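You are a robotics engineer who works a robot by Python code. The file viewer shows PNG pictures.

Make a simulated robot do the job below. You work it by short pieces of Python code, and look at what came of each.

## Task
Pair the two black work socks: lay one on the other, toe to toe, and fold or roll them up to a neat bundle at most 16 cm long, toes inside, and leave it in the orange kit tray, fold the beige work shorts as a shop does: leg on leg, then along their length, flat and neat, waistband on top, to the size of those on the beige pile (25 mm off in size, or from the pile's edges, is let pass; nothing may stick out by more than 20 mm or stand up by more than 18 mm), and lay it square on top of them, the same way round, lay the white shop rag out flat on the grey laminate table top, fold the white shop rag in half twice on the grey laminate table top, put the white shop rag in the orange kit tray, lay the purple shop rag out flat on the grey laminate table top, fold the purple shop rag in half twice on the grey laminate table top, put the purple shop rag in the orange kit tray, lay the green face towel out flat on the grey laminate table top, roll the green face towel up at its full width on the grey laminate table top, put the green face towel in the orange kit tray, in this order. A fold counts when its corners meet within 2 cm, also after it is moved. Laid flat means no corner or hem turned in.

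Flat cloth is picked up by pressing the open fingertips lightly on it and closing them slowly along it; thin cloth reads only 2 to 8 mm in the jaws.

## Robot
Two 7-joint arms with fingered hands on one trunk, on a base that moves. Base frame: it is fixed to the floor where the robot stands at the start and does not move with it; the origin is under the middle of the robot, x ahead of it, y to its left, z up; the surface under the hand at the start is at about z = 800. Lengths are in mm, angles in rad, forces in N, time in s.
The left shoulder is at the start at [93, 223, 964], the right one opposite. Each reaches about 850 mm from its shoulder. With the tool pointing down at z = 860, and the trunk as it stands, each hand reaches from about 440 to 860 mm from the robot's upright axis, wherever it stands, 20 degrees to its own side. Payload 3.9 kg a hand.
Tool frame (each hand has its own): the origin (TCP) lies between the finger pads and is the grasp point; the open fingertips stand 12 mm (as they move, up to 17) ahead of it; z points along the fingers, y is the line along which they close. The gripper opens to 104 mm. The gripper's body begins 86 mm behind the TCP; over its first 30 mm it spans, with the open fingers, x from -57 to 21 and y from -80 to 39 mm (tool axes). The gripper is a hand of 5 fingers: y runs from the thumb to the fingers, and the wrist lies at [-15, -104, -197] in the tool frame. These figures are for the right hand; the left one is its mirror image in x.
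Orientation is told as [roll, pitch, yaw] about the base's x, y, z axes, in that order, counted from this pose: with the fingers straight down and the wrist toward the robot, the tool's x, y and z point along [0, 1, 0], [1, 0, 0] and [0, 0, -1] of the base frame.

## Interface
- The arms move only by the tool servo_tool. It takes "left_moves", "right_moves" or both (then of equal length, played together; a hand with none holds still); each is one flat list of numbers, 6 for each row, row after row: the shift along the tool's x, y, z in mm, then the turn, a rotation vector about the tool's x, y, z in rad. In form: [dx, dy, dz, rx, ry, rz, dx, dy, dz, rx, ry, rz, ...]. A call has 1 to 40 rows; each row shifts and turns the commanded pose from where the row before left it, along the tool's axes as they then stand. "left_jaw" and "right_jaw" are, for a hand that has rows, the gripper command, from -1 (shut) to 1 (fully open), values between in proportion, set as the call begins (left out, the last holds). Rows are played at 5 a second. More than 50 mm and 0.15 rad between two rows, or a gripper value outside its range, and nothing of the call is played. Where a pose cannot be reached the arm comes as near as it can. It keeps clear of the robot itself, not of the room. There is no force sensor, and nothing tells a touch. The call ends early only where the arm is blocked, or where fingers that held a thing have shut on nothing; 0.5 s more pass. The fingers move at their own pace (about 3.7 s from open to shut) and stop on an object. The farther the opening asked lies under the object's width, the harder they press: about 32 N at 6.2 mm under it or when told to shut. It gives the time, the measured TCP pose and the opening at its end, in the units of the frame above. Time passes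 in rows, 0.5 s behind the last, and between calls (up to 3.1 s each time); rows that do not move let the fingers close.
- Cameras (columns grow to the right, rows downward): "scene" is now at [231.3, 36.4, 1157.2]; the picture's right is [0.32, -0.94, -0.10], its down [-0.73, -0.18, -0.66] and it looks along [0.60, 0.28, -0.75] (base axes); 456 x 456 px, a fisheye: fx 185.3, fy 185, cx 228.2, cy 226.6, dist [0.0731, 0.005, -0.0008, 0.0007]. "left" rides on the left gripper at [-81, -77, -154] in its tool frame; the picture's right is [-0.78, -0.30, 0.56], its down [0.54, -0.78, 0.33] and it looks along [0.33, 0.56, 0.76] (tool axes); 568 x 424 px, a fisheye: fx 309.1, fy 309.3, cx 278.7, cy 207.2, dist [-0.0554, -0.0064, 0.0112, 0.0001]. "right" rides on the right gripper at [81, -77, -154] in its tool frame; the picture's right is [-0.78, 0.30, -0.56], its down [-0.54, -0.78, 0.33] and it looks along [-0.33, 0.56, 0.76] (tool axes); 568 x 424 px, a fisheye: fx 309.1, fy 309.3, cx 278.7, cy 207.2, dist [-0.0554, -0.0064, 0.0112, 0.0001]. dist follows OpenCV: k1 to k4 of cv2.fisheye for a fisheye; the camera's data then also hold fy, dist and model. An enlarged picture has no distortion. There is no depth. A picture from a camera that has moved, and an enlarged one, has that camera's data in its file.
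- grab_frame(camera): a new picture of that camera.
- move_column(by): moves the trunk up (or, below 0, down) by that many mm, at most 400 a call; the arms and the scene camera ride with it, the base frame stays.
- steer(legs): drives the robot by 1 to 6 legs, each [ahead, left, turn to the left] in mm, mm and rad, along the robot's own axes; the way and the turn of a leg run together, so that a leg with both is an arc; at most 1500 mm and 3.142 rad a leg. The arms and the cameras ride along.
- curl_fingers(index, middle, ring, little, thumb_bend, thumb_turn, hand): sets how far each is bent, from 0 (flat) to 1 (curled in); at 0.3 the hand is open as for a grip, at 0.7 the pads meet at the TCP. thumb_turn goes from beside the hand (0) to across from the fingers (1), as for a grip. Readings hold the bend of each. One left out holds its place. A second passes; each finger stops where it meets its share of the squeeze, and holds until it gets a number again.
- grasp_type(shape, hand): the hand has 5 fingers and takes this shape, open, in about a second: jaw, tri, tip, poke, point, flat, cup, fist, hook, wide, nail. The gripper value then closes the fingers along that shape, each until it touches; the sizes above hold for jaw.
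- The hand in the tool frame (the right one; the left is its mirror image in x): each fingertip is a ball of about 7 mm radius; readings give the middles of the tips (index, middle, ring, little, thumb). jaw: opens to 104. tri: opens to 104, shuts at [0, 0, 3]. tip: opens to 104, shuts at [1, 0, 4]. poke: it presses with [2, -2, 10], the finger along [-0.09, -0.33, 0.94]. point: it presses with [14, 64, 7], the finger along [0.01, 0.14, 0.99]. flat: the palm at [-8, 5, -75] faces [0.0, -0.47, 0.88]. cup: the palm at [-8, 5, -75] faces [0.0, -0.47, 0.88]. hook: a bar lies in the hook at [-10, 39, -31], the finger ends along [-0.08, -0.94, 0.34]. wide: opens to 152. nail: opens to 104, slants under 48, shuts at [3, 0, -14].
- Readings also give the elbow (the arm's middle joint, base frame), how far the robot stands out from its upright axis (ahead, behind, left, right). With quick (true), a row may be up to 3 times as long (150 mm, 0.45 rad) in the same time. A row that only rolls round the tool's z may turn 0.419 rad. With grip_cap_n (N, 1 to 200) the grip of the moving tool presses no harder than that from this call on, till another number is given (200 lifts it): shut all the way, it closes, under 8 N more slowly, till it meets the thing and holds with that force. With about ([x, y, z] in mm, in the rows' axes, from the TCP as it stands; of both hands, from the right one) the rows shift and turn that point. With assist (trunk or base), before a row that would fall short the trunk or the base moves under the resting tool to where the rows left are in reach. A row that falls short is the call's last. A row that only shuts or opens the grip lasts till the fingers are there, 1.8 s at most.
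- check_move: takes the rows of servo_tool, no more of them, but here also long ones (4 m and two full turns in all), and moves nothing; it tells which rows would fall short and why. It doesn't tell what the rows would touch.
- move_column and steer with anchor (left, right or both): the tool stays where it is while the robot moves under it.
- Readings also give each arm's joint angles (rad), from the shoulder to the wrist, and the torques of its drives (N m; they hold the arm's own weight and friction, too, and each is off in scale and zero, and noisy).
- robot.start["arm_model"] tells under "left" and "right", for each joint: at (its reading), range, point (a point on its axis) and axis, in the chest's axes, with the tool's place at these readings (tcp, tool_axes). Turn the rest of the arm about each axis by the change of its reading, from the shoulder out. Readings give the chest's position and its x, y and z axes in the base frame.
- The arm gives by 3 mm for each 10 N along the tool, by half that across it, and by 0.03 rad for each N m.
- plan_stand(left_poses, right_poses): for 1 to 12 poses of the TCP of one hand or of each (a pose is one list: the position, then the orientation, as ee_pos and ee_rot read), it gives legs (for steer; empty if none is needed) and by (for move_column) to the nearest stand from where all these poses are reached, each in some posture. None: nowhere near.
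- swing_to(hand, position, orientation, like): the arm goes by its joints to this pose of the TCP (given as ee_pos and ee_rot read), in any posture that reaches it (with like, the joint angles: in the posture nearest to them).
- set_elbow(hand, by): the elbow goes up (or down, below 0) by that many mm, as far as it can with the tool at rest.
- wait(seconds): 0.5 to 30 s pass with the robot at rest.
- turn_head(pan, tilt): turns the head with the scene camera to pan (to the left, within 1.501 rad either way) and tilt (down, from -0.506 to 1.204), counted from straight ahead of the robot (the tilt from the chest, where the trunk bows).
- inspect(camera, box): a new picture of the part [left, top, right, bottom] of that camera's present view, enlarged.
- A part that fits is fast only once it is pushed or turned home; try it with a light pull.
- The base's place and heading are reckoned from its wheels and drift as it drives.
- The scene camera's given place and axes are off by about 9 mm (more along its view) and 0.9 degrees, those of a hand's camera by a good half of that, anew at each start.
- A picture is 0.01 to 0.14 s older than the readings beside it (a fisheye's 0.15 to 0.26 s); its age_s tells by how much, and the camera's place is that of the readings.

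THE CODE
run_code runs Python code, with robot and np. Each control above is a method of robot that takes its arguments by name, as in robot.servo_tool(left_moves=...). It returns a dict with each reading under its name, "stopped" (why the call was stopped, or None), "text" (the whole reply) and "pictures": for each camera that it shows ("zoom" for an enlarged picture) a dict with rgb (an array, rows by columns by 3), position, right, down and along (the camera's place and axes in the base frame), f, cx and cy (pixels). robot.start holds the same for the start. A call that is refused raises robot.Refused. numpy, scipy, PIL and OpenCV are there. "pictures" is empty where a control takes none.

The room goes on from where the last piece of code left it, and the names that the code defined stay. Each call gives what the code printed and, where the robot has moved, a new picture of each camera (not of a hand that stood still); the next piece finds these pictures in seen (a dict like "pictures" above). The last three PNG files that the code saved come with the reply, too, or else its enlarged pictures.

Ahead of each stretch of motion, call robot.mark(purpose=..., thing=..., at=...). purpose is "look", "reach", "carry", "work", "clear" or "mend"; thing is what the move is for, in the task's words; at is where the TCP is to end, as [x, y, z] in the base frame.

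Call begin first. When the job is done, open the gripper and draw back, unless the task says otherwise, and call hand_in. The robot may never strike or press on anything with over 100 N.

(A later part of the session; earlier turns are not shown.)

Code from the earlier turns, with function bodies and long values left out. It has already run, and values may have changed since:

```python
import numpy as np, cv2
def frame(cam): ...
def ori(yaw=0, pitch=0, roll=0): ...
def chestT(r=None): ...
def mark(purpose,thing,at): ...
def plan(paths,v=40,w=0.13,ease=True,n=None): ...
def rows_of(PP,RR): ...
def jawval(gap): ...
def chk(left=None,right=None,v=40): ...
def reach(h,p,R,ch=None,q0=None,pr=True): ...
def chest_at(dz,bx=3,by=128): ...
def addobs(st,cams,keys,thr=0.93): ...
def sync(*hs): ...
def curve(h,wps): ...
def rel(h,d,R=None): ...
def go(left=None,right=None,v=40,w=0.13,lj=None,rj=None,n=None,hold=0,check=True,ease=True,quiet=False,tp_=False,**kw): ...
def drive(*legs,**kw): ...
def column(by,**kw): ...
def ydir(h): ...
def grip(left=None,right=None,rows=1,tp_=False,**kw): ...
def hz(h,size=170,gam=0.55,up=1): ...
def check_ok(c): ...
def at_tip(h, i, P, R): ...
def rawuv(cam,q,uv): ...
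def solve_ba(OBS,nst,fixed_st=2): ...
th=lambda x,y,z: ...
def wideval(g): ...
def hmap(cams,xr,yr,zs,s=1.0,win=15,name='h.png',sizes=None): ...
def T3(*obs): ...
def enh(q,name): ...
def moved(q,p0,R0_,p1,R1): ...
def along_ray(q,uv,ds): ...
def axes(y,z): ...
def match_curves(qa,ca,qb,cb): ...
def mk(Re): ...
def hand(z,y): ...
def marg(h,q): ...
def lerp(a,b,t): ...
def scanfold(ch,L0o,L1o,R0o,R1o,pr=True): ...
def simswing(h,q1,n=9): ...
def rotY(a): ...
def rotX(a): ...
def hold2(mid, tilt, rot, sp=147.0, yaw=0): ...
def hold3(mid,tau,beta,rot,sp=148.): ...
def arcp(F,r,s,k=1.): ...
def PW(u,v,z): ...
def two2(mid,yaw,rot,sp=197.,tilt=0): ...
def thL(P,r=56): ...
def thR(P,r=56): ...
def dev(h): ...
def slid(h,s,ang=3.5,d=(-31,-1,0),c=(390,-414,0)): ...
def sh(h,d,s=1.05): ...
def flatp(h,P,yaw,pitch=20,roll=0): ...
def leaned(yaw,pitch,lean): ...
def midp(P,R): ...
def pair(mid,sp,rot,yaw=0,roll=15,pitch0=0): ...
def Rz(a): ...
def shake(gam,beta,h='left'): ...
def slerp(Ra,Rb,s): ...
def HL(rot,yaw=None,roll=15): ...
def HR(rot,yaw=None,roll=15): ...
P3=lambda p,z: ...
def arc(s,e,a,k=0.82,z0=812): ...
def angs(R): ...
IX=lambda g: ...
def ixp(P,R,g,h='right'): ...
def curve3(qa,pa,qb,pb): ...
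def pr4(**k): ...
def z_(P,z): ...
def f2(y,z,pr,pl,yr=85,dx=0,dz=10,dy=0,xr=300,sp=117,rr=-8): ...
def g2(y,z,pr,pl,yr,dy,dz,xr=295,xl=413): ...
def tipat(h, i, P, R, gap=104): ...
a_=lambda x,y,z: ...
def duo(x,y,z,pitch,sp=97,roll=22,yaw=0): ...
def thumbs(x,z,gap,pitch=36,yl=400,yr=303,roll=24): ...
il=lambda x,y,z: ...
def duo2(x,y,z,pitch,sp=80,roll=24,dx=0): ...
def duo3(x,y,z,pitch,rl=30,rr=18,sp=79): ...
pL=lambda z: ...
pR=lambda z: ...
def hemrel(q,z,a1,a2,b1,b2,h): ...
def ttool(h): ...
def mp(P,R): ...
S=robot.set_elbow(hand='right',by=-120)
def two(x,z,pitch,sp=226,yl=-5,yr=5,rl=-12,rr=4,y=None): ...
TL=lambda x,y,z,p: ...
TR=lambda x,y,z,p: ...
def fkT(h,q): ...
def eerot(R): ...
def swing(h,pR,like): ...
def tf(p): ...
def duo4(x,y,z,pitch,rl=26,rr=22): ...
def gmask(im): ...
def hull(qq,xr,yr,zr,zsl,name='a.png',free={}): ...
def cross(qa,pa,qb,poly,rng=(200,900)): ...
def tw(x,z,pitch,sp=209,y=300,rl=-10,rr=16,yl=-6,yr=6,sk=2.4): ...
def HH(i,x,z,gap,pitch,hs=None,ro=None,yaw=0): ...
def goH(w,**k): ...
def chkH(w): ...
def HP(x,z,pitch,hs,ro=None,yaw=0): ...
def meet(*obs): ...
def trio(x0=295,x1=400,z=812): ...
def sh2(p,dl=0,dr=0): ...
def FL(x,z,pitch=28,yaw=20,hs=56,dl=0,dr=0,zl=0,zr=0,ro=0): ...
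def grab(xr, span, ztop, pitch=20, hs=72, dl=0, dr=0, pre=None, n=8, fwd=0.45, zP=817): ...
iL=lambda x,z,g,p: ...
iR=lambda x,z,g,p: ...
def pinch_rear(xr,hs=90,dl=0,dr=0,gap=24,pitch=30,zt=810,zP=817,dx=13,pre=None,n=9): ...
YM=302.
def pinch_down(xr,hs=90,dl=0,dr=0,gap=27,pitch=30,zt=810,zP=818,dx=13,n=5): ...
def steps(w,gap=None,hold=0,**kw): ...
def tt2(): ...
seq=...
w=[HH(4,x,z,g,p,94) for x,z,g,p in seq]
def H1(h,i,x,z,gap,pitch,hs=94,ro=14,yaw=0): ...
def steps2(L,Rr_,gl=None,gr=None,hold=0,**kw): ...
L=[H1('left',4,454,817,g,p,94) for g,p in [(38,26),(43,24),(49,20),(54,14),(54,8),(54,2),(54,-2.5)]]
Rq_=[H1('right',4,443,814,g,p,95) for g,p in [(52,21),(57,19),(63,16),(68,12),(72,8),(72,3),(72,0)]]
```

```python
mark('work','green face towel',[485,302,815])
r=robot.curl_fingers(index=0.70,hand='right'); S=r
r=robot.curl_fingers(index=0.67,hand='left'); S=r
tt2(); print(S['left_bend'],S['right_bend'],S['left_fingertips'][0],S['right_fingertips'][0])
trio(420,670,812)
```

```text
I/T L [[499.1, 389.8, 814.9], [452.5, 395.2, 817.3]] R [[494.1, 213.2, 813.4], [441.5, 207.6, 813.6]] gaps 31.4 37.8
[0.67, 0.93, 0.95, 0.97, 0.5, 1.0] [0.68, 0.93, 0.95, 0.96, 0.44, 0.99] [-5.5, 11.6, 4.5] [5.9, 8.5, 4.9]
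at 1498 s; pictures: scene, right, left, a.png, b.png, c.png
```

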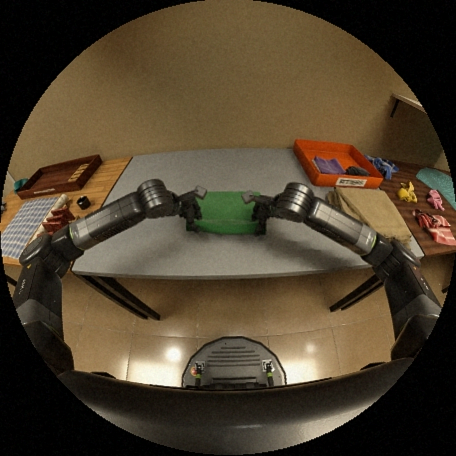

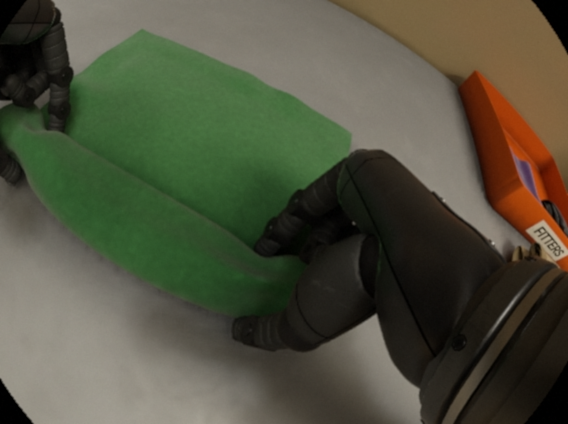

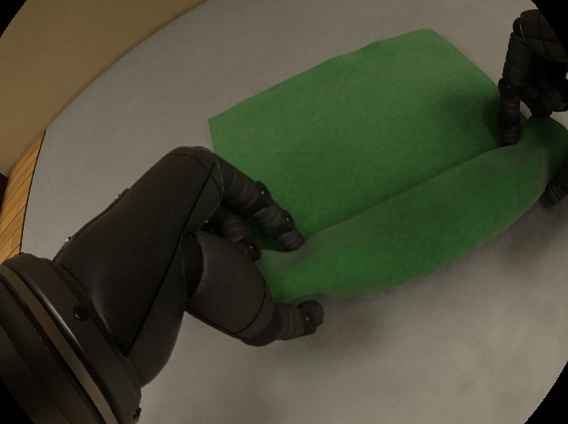

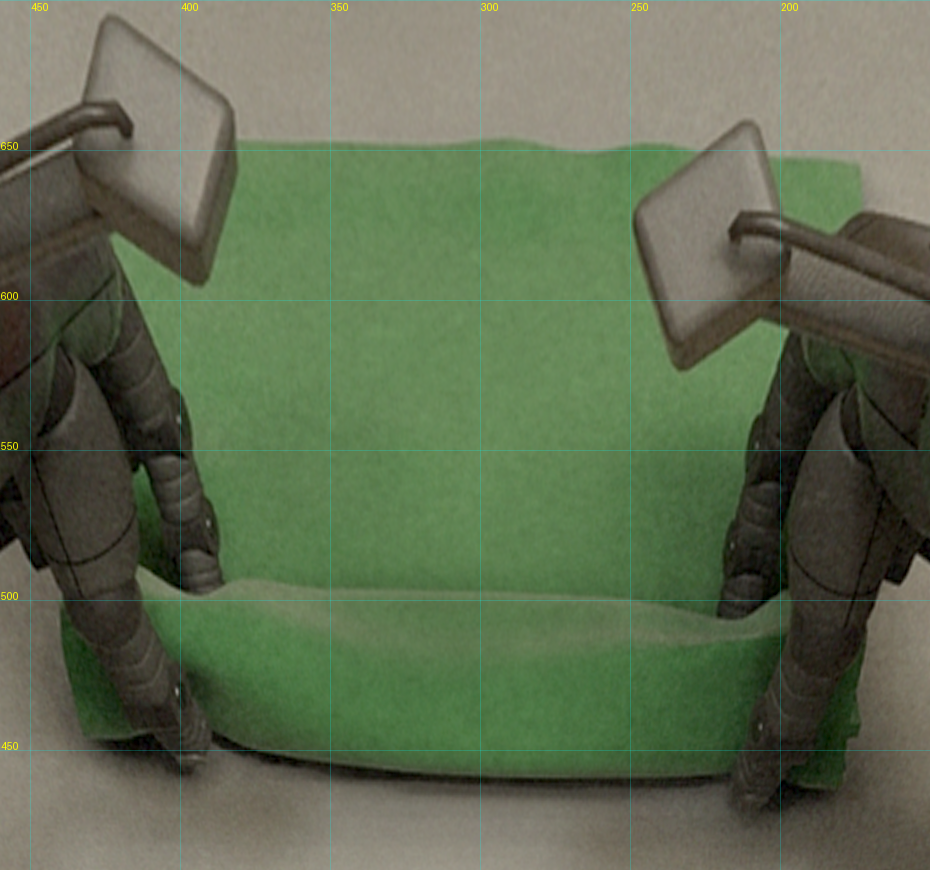

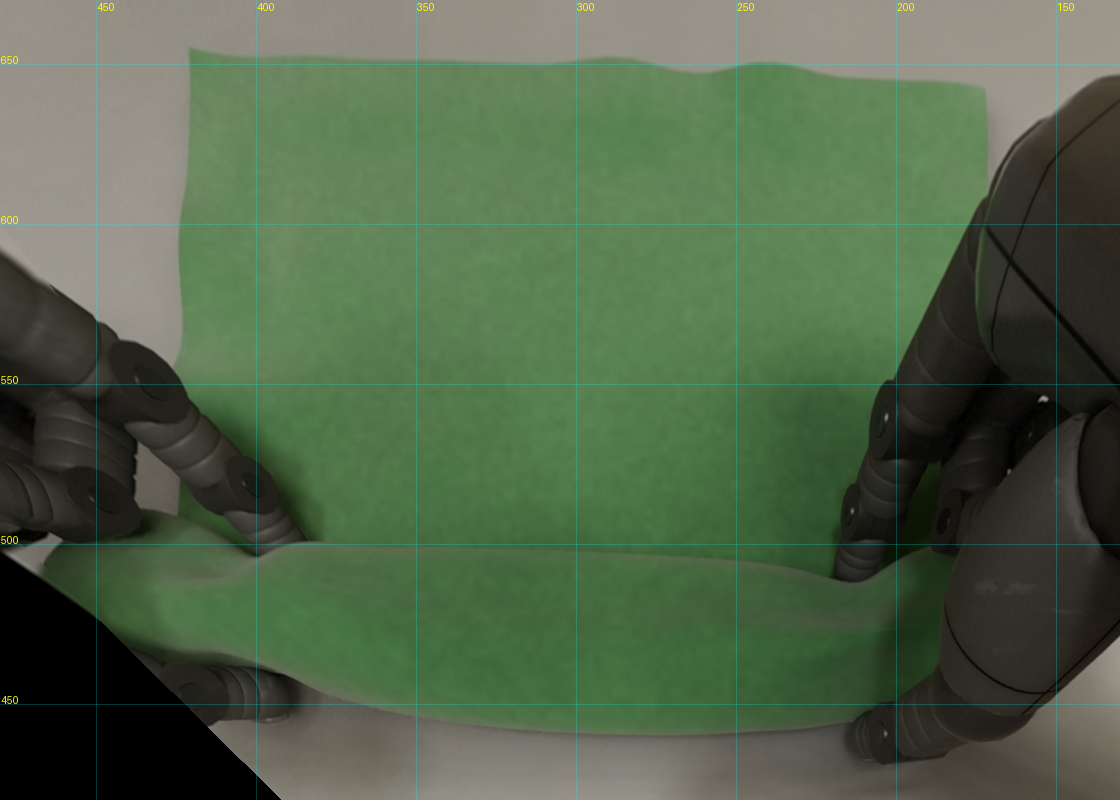

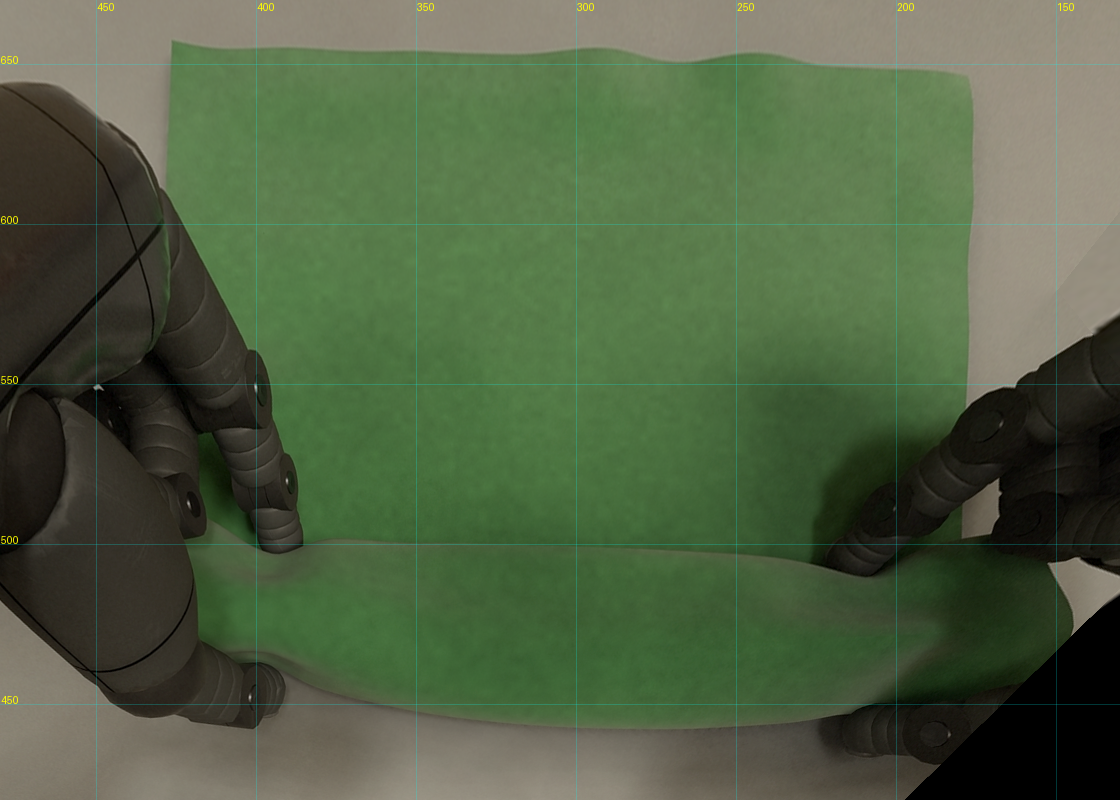

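```python
mark('reach','green face towel',[478,302,815])
seqL=[(451,817,57,-2,94,14),(449,817,63,-1.5,94,14),(446,816.5,68,-1,92,14.5),(444,816,70,-1,86,16),(442,815.5,70,-0.5,77,18),(440,815,70,-0.5,67,20),(440,815,70,-0.5,60,21)]
seqR=[(441,814,70,0,95,14),(439,814,70,0,95,14),(437,814.5,70,0,93,14.5),(435,815,70,0,86,16),(434,815,70,0,77,18),(433,815,70,-0.5,67,20),(433,815,70,-0.5,60,21)]
L=[H1('left',4,x,z,g,p,hs,ro) for x,z,g,p,hs,ro in seqL]
Rq_=[H1('right',4,x,z,g,p,hs,ro) for x,z,g,p,hs,ro in seqR]
cl=L[-1][0]+L[-1][1]@np.array([-81,-77,-154.]); cr=Rq_[-1][0]+Rq_[-1][1]@np.array([81,-77,-154.]); print('cams',cl.round(),cr.round())
steps2(L,Rq_,70,70,hold=2,grip_cap_n=200); tt2()
trio(420,560,812)
```

```text
cams [407. 343. 991.] [400. 261. 991.]
I/T L [[523.5, 361.6, 813.5], [437.7, 361.5, 815.8]] R [[516.4, 242.8, 813.8], [431.2, 241.5, 814.8]] gaps 72.0 73.8
at 1500 s; pictures: scene, right, left, a.png, b.png, c.png
```

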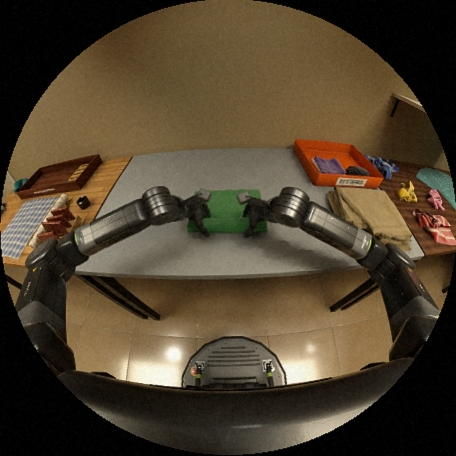

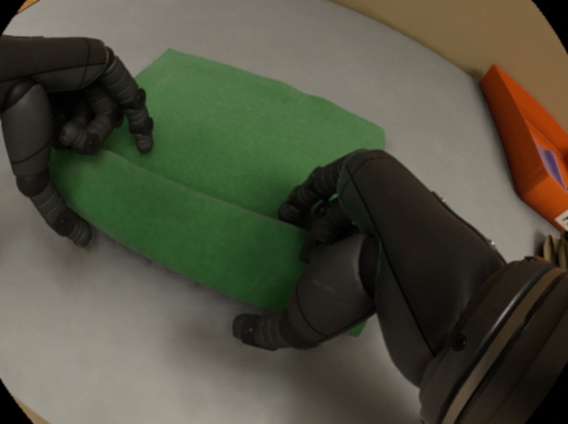

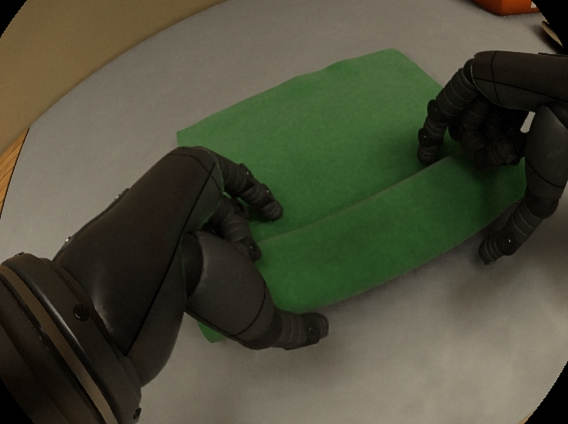

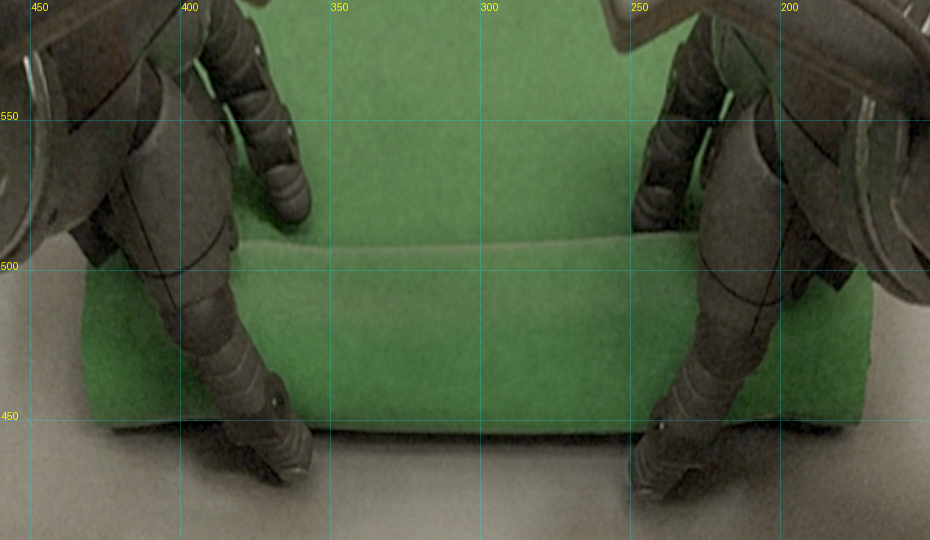

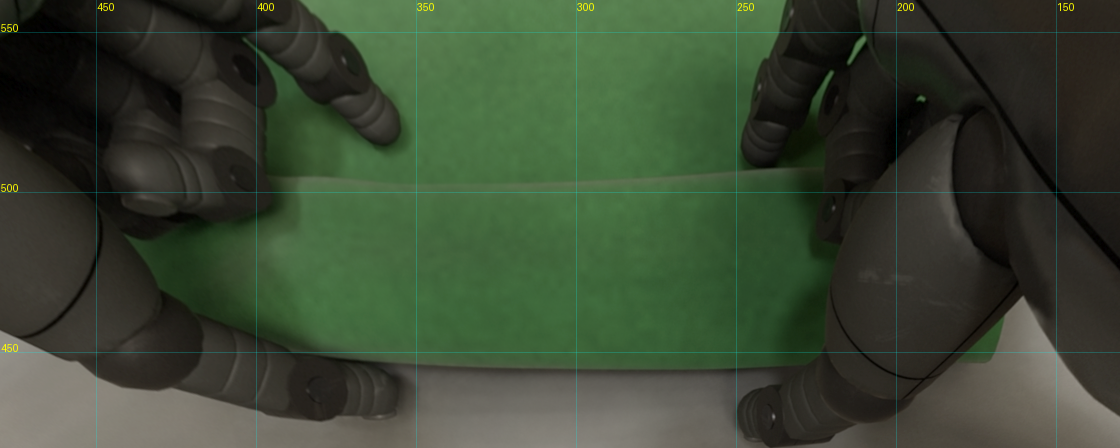

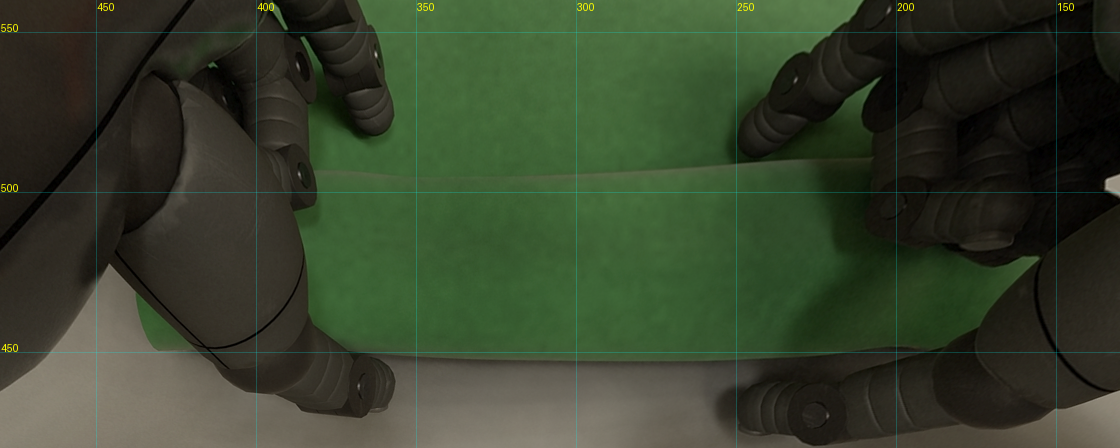

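```python
HQ,RQ_=62,21
def both(i,seq,dl=1.5,dr=-1.5,hs=None,ro=None):
    hs=HQ if hs is None else hs; ro=RQ_ if ro is None else ro
    return [H1('left',i,x+dl,z,g,p,hs,ro) for x,z,g,p in seq],[H1('right',i,x+dr,z,g,p,hs,ro) for x,z,g,p in seq]
mark('work','green face towel',[477,302,831])
steps2(*both(4,[(438,815,70,7.5),(439,815,70,15.5),(440,815,70,23)]))
seq=[(441,815,64,25),(442,815,59,27),(443,815,53,29),(444,816,48,31),(446,817,42,33),(448,819,36,35),(450,821,31,38),(453,823,25,41),(456,826,20,44),(459,828,14,47),(461,829,8,49),(463,830,4,46),(464,830,4,38),(465,830,4,30),(466,830,4,22),(467,830,4,14),(468,830,4,6),(469,830,4,-1)]
steps2(*both(4,seq),4,4,hold=1,grip_cap_n=200); tt2()
trio(420,560,812)
```

```text
I/T L [[481.5, 361.6, 829.6], [465.5, 362.8, 830.3]] R [[479.7, 243.6, 829.7], [467.6, 239.2, 831.4]] gaps 0.0 1.6
at 1505 s; pictures: scene, right, left, a.png, b.png, c.png
```

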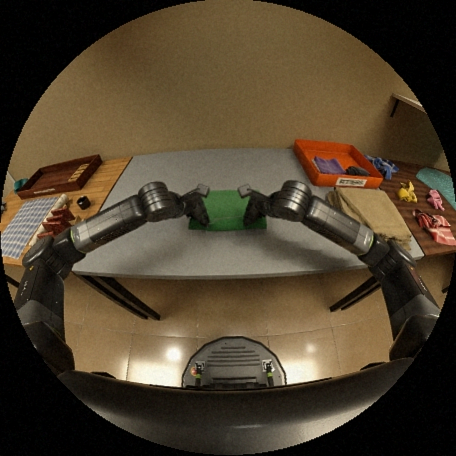

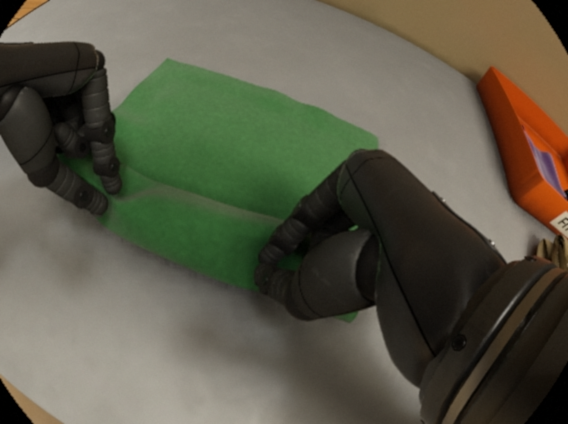

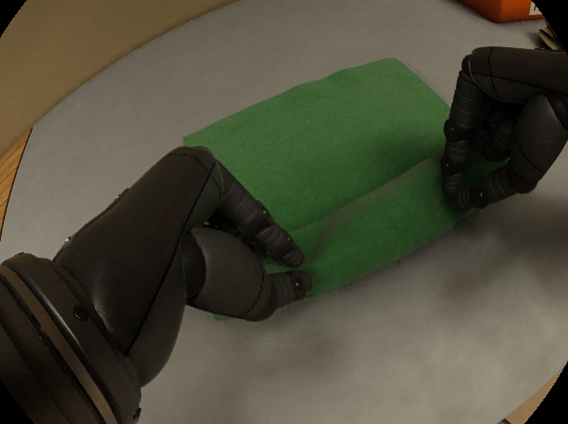

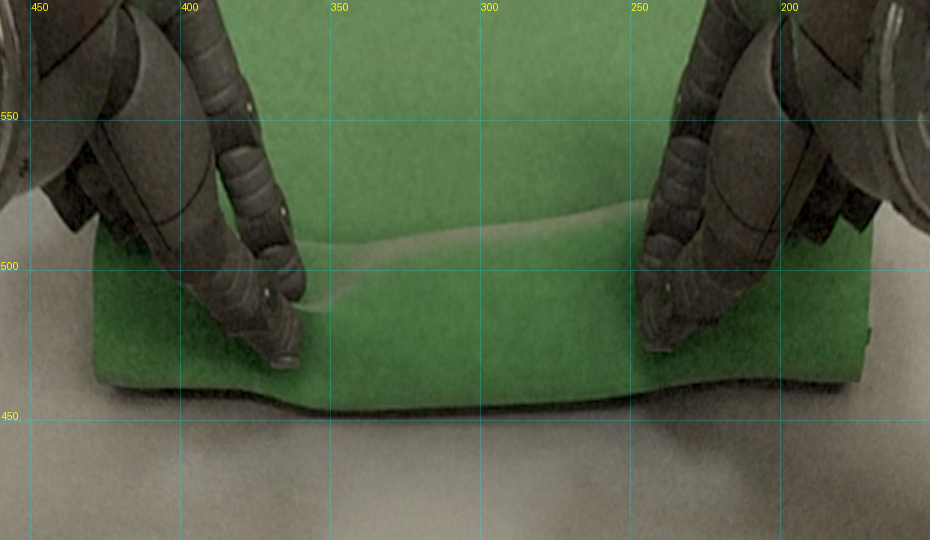

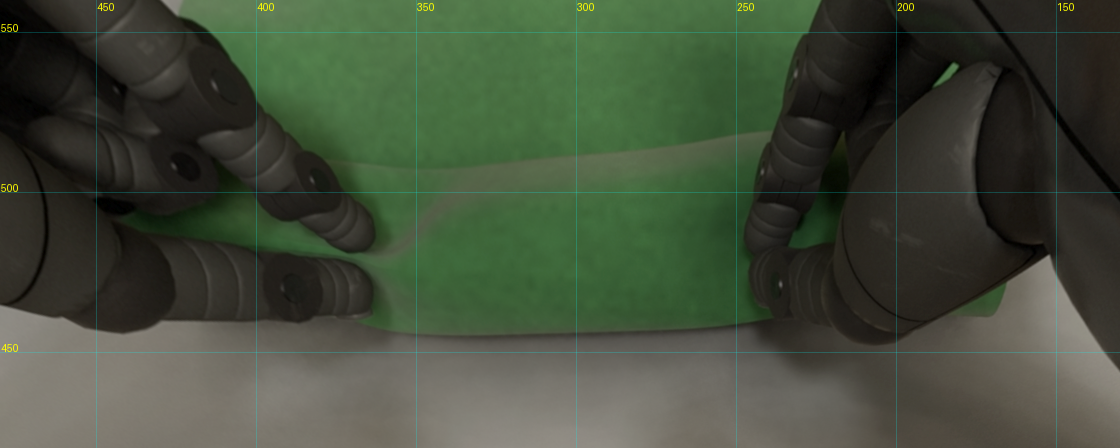

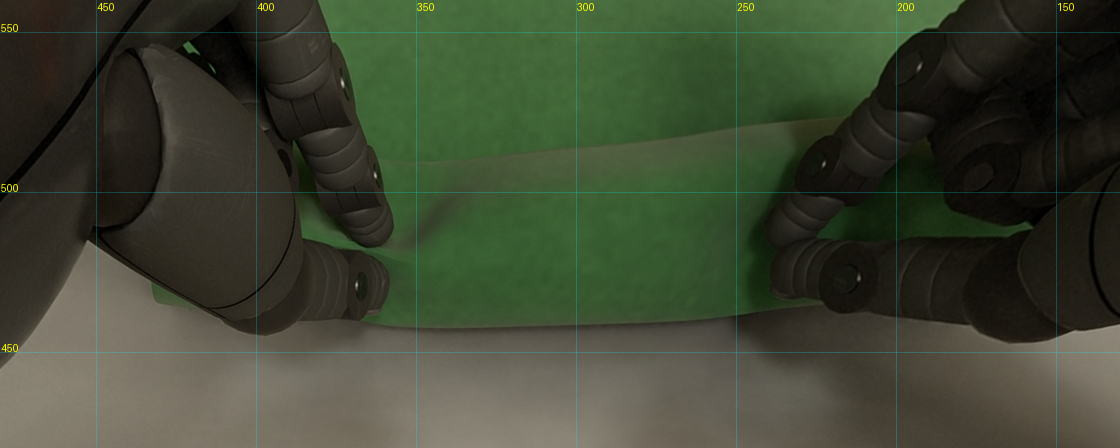

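```python
mark('work','green face towel',[491,302,822])
seq=[(484,828,8,-9),(489,827,13,-13),(495,826.5,19,-11),(501,826.5,24,-6),(507,826.5,30,1),(511,826.5,32,8),(514,826.5,32,13)]
L,Rq_=both(0,seq,dl=0,dr=0)
Rq_=[(p+np.array([(k+1)*0.6-2,0,0]),R) for k,(p,R) in enumerate(Rq_)]
steps2(L,Rq_,32,32,hold=1,grip_cap_n=200); tt2()
trio(440,670,810)
```

```text
I/T L [[501.0, 364.0, 826.1], [478.9, 363.7, 823.0]] R [[515.9, 241.1, 827.0], [470.0, 240.3, 817.3]] gaps 22.9 31.6
at 1508 s; pictures: scene, right, left, a.png, b.png, c.png
```

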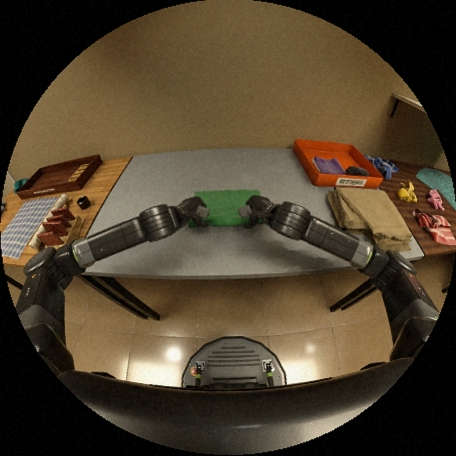

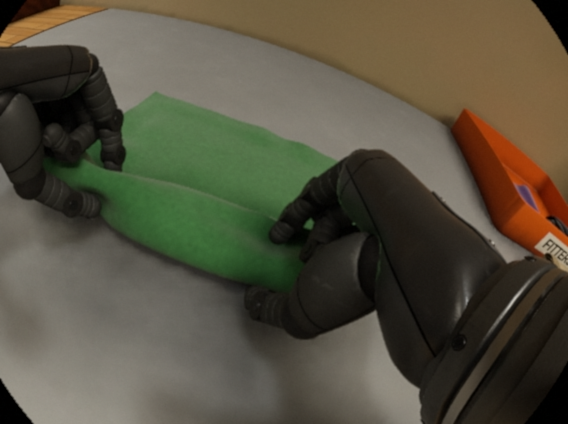

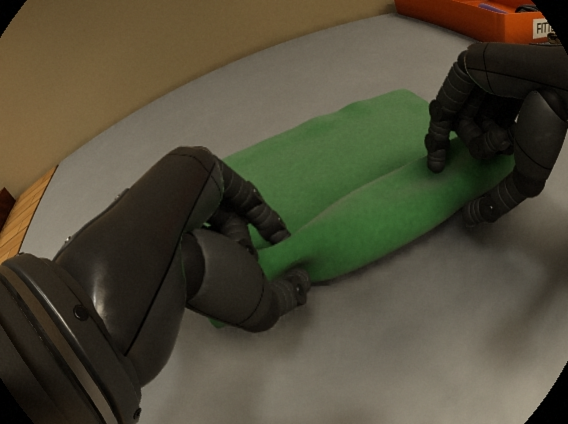

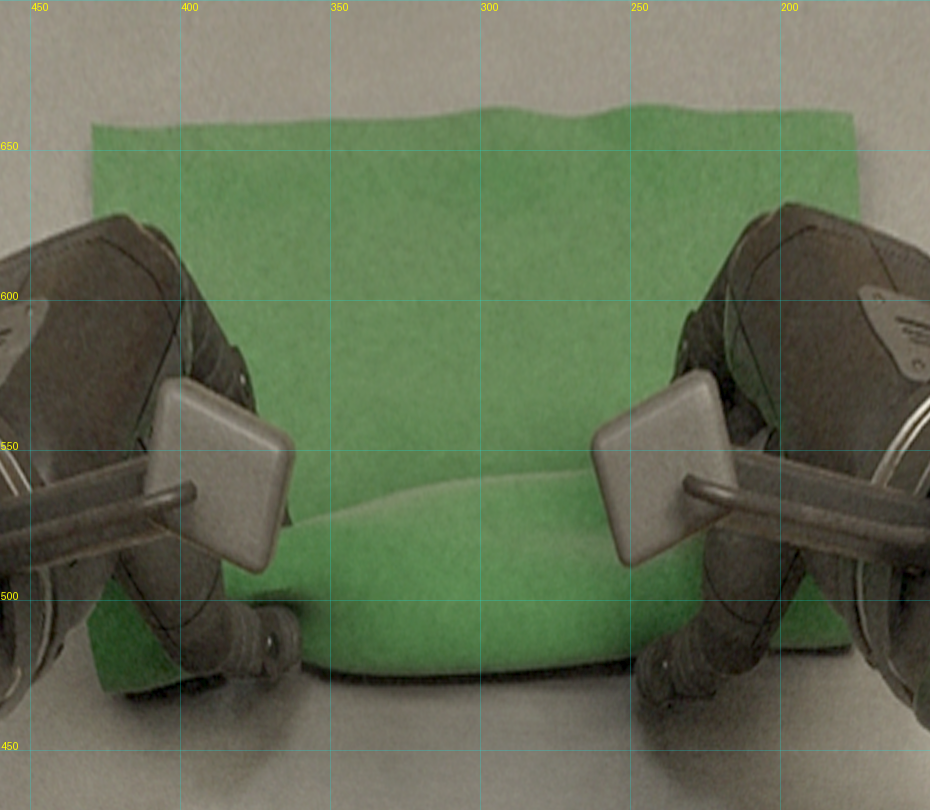

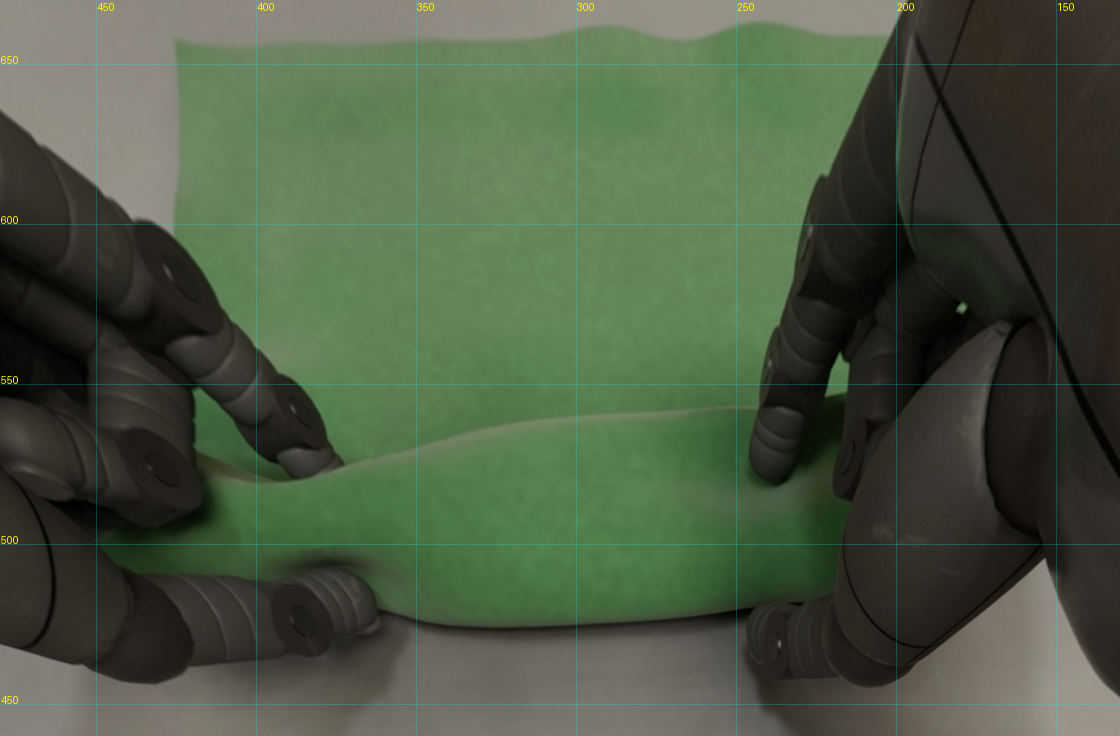

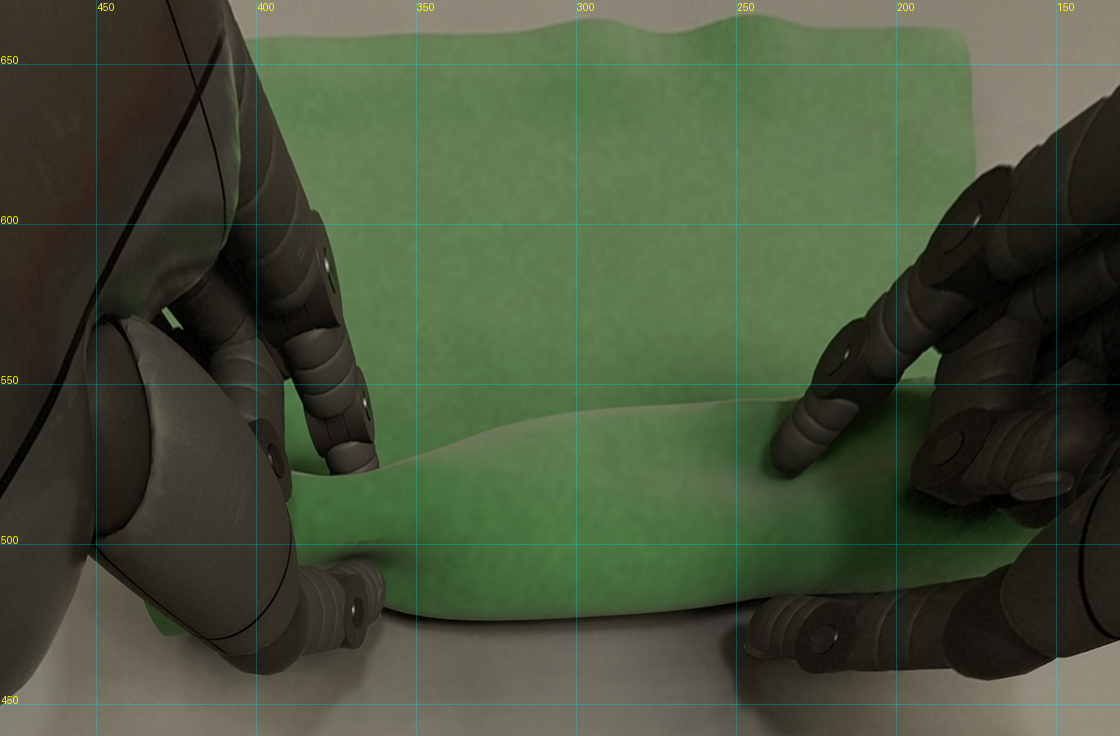

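```python
mark('work','green face towel',[497,302,824])
def P1_(h,x,z,pitch,hs=None,ro=None,yaw=0):
    hs=HQ if hs is None else hs; ro=RQ_ if ro is None else ro
    sg=1 if h=='left' else -1; R=ori(-sg*yaw,pitch,-sg*ro)
    return (np.array([x,YM+sg*hs,z])-R@np.array([0,0,3.5]),R)
go(left=[P1_('left',493,823,13)],right=[P1_('right',497,821,13)],n=3,lj=-1,rj=-1,hold=5,quiet=True,grip_cap_n=8); tt2()
trio(440,670,810)
```

```text
I/T L [[500.5, 361.7, 826.6], [481.3, 363.6, 822.7]] R [[504.7, 241.3, 822.1], [486.1, 240.8, 819.5]] gaps 10.4 0.0
at 1511 s; pictures: scene, right, left, a.png, b.png, c.png
```

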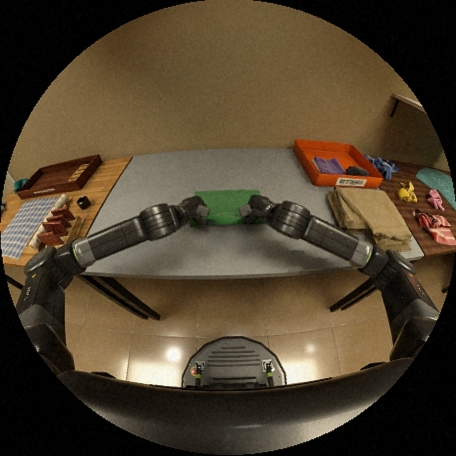

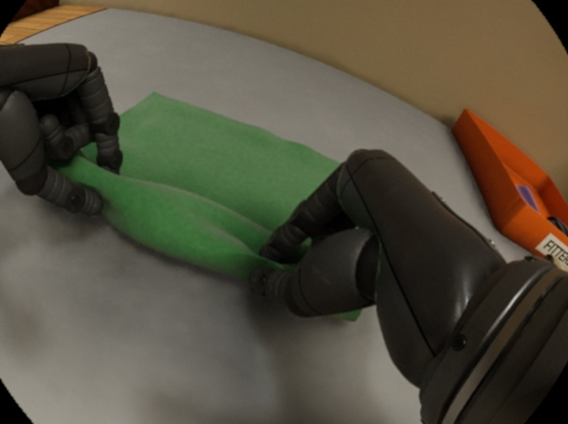

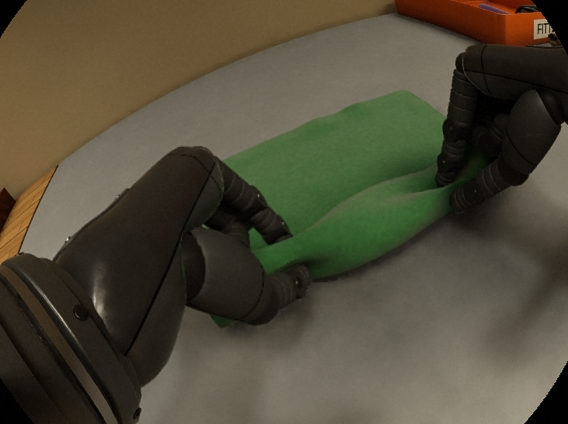

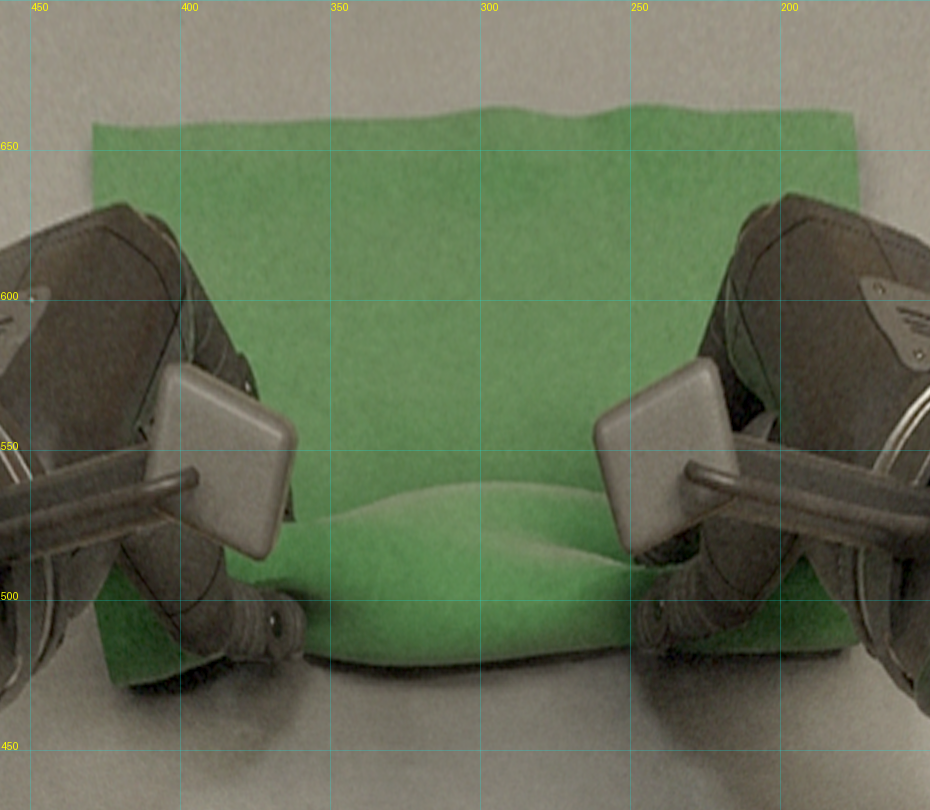

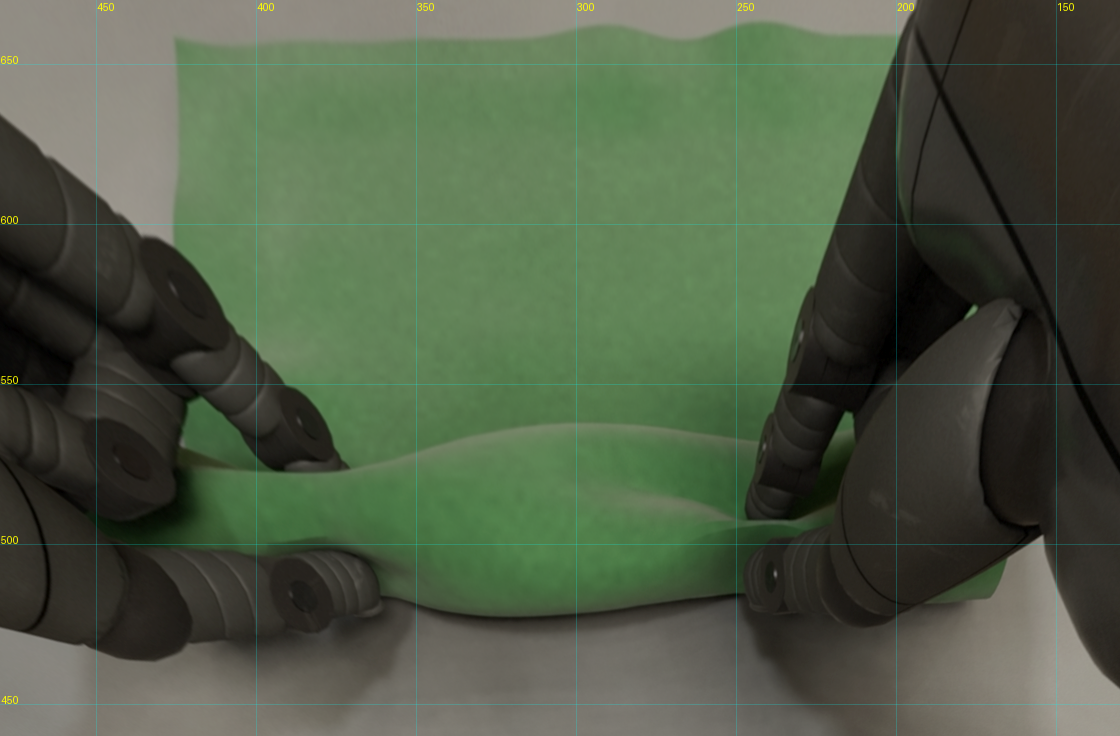

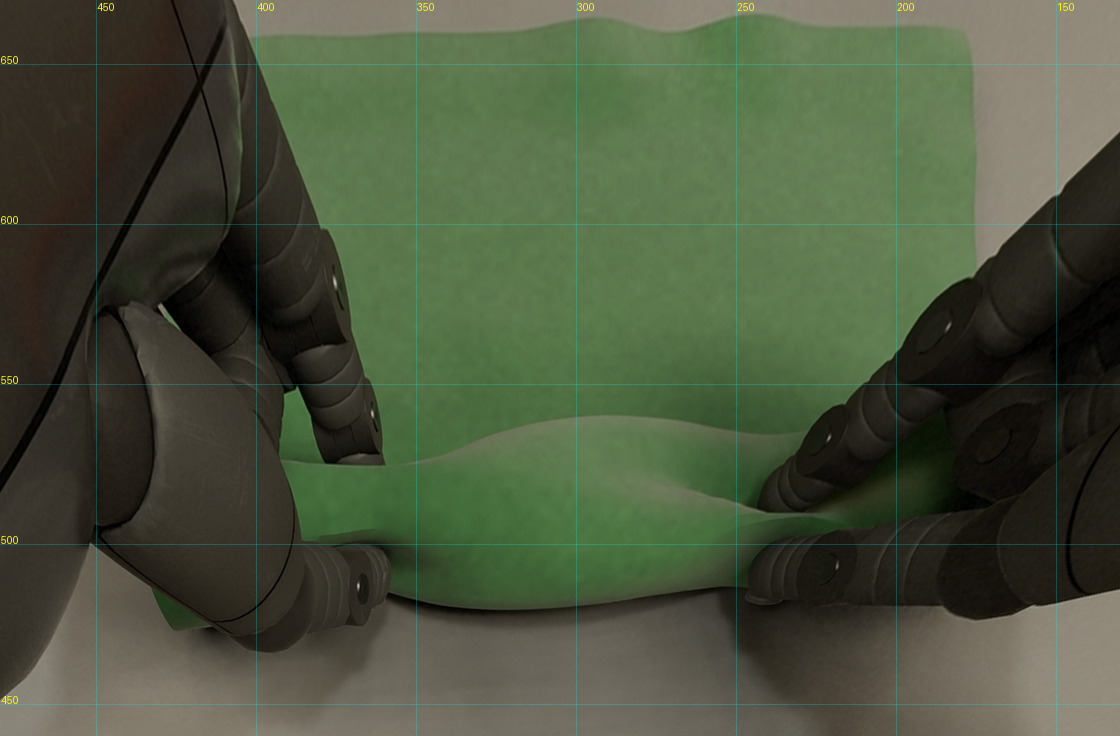

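```python
mark('mend','green face towel',[488,364,819])
w=[H1('left',4,478,822,22,16,HQ,RQ_),H1('left',4,472,820,40,24,HQ,RQ_),H1('left',4,467,813,56,28,HQ,RQ_)]
go(left=w,n=8,lj=jawval(56),hold=2,quiet=True,grip_cap_n=200); tt2()
trio(440,670,810)
```

```text
I/T L [[528.3, 364.1, 844.8], [465.1, 364.4, 813.4]] R [[504.8, 241.3, 822.1], [486.2, 240.8, 819.5]] gaps 57.2 0.0
at 1513 s; pictures: scene, left, a.png, b.png, c.png
```

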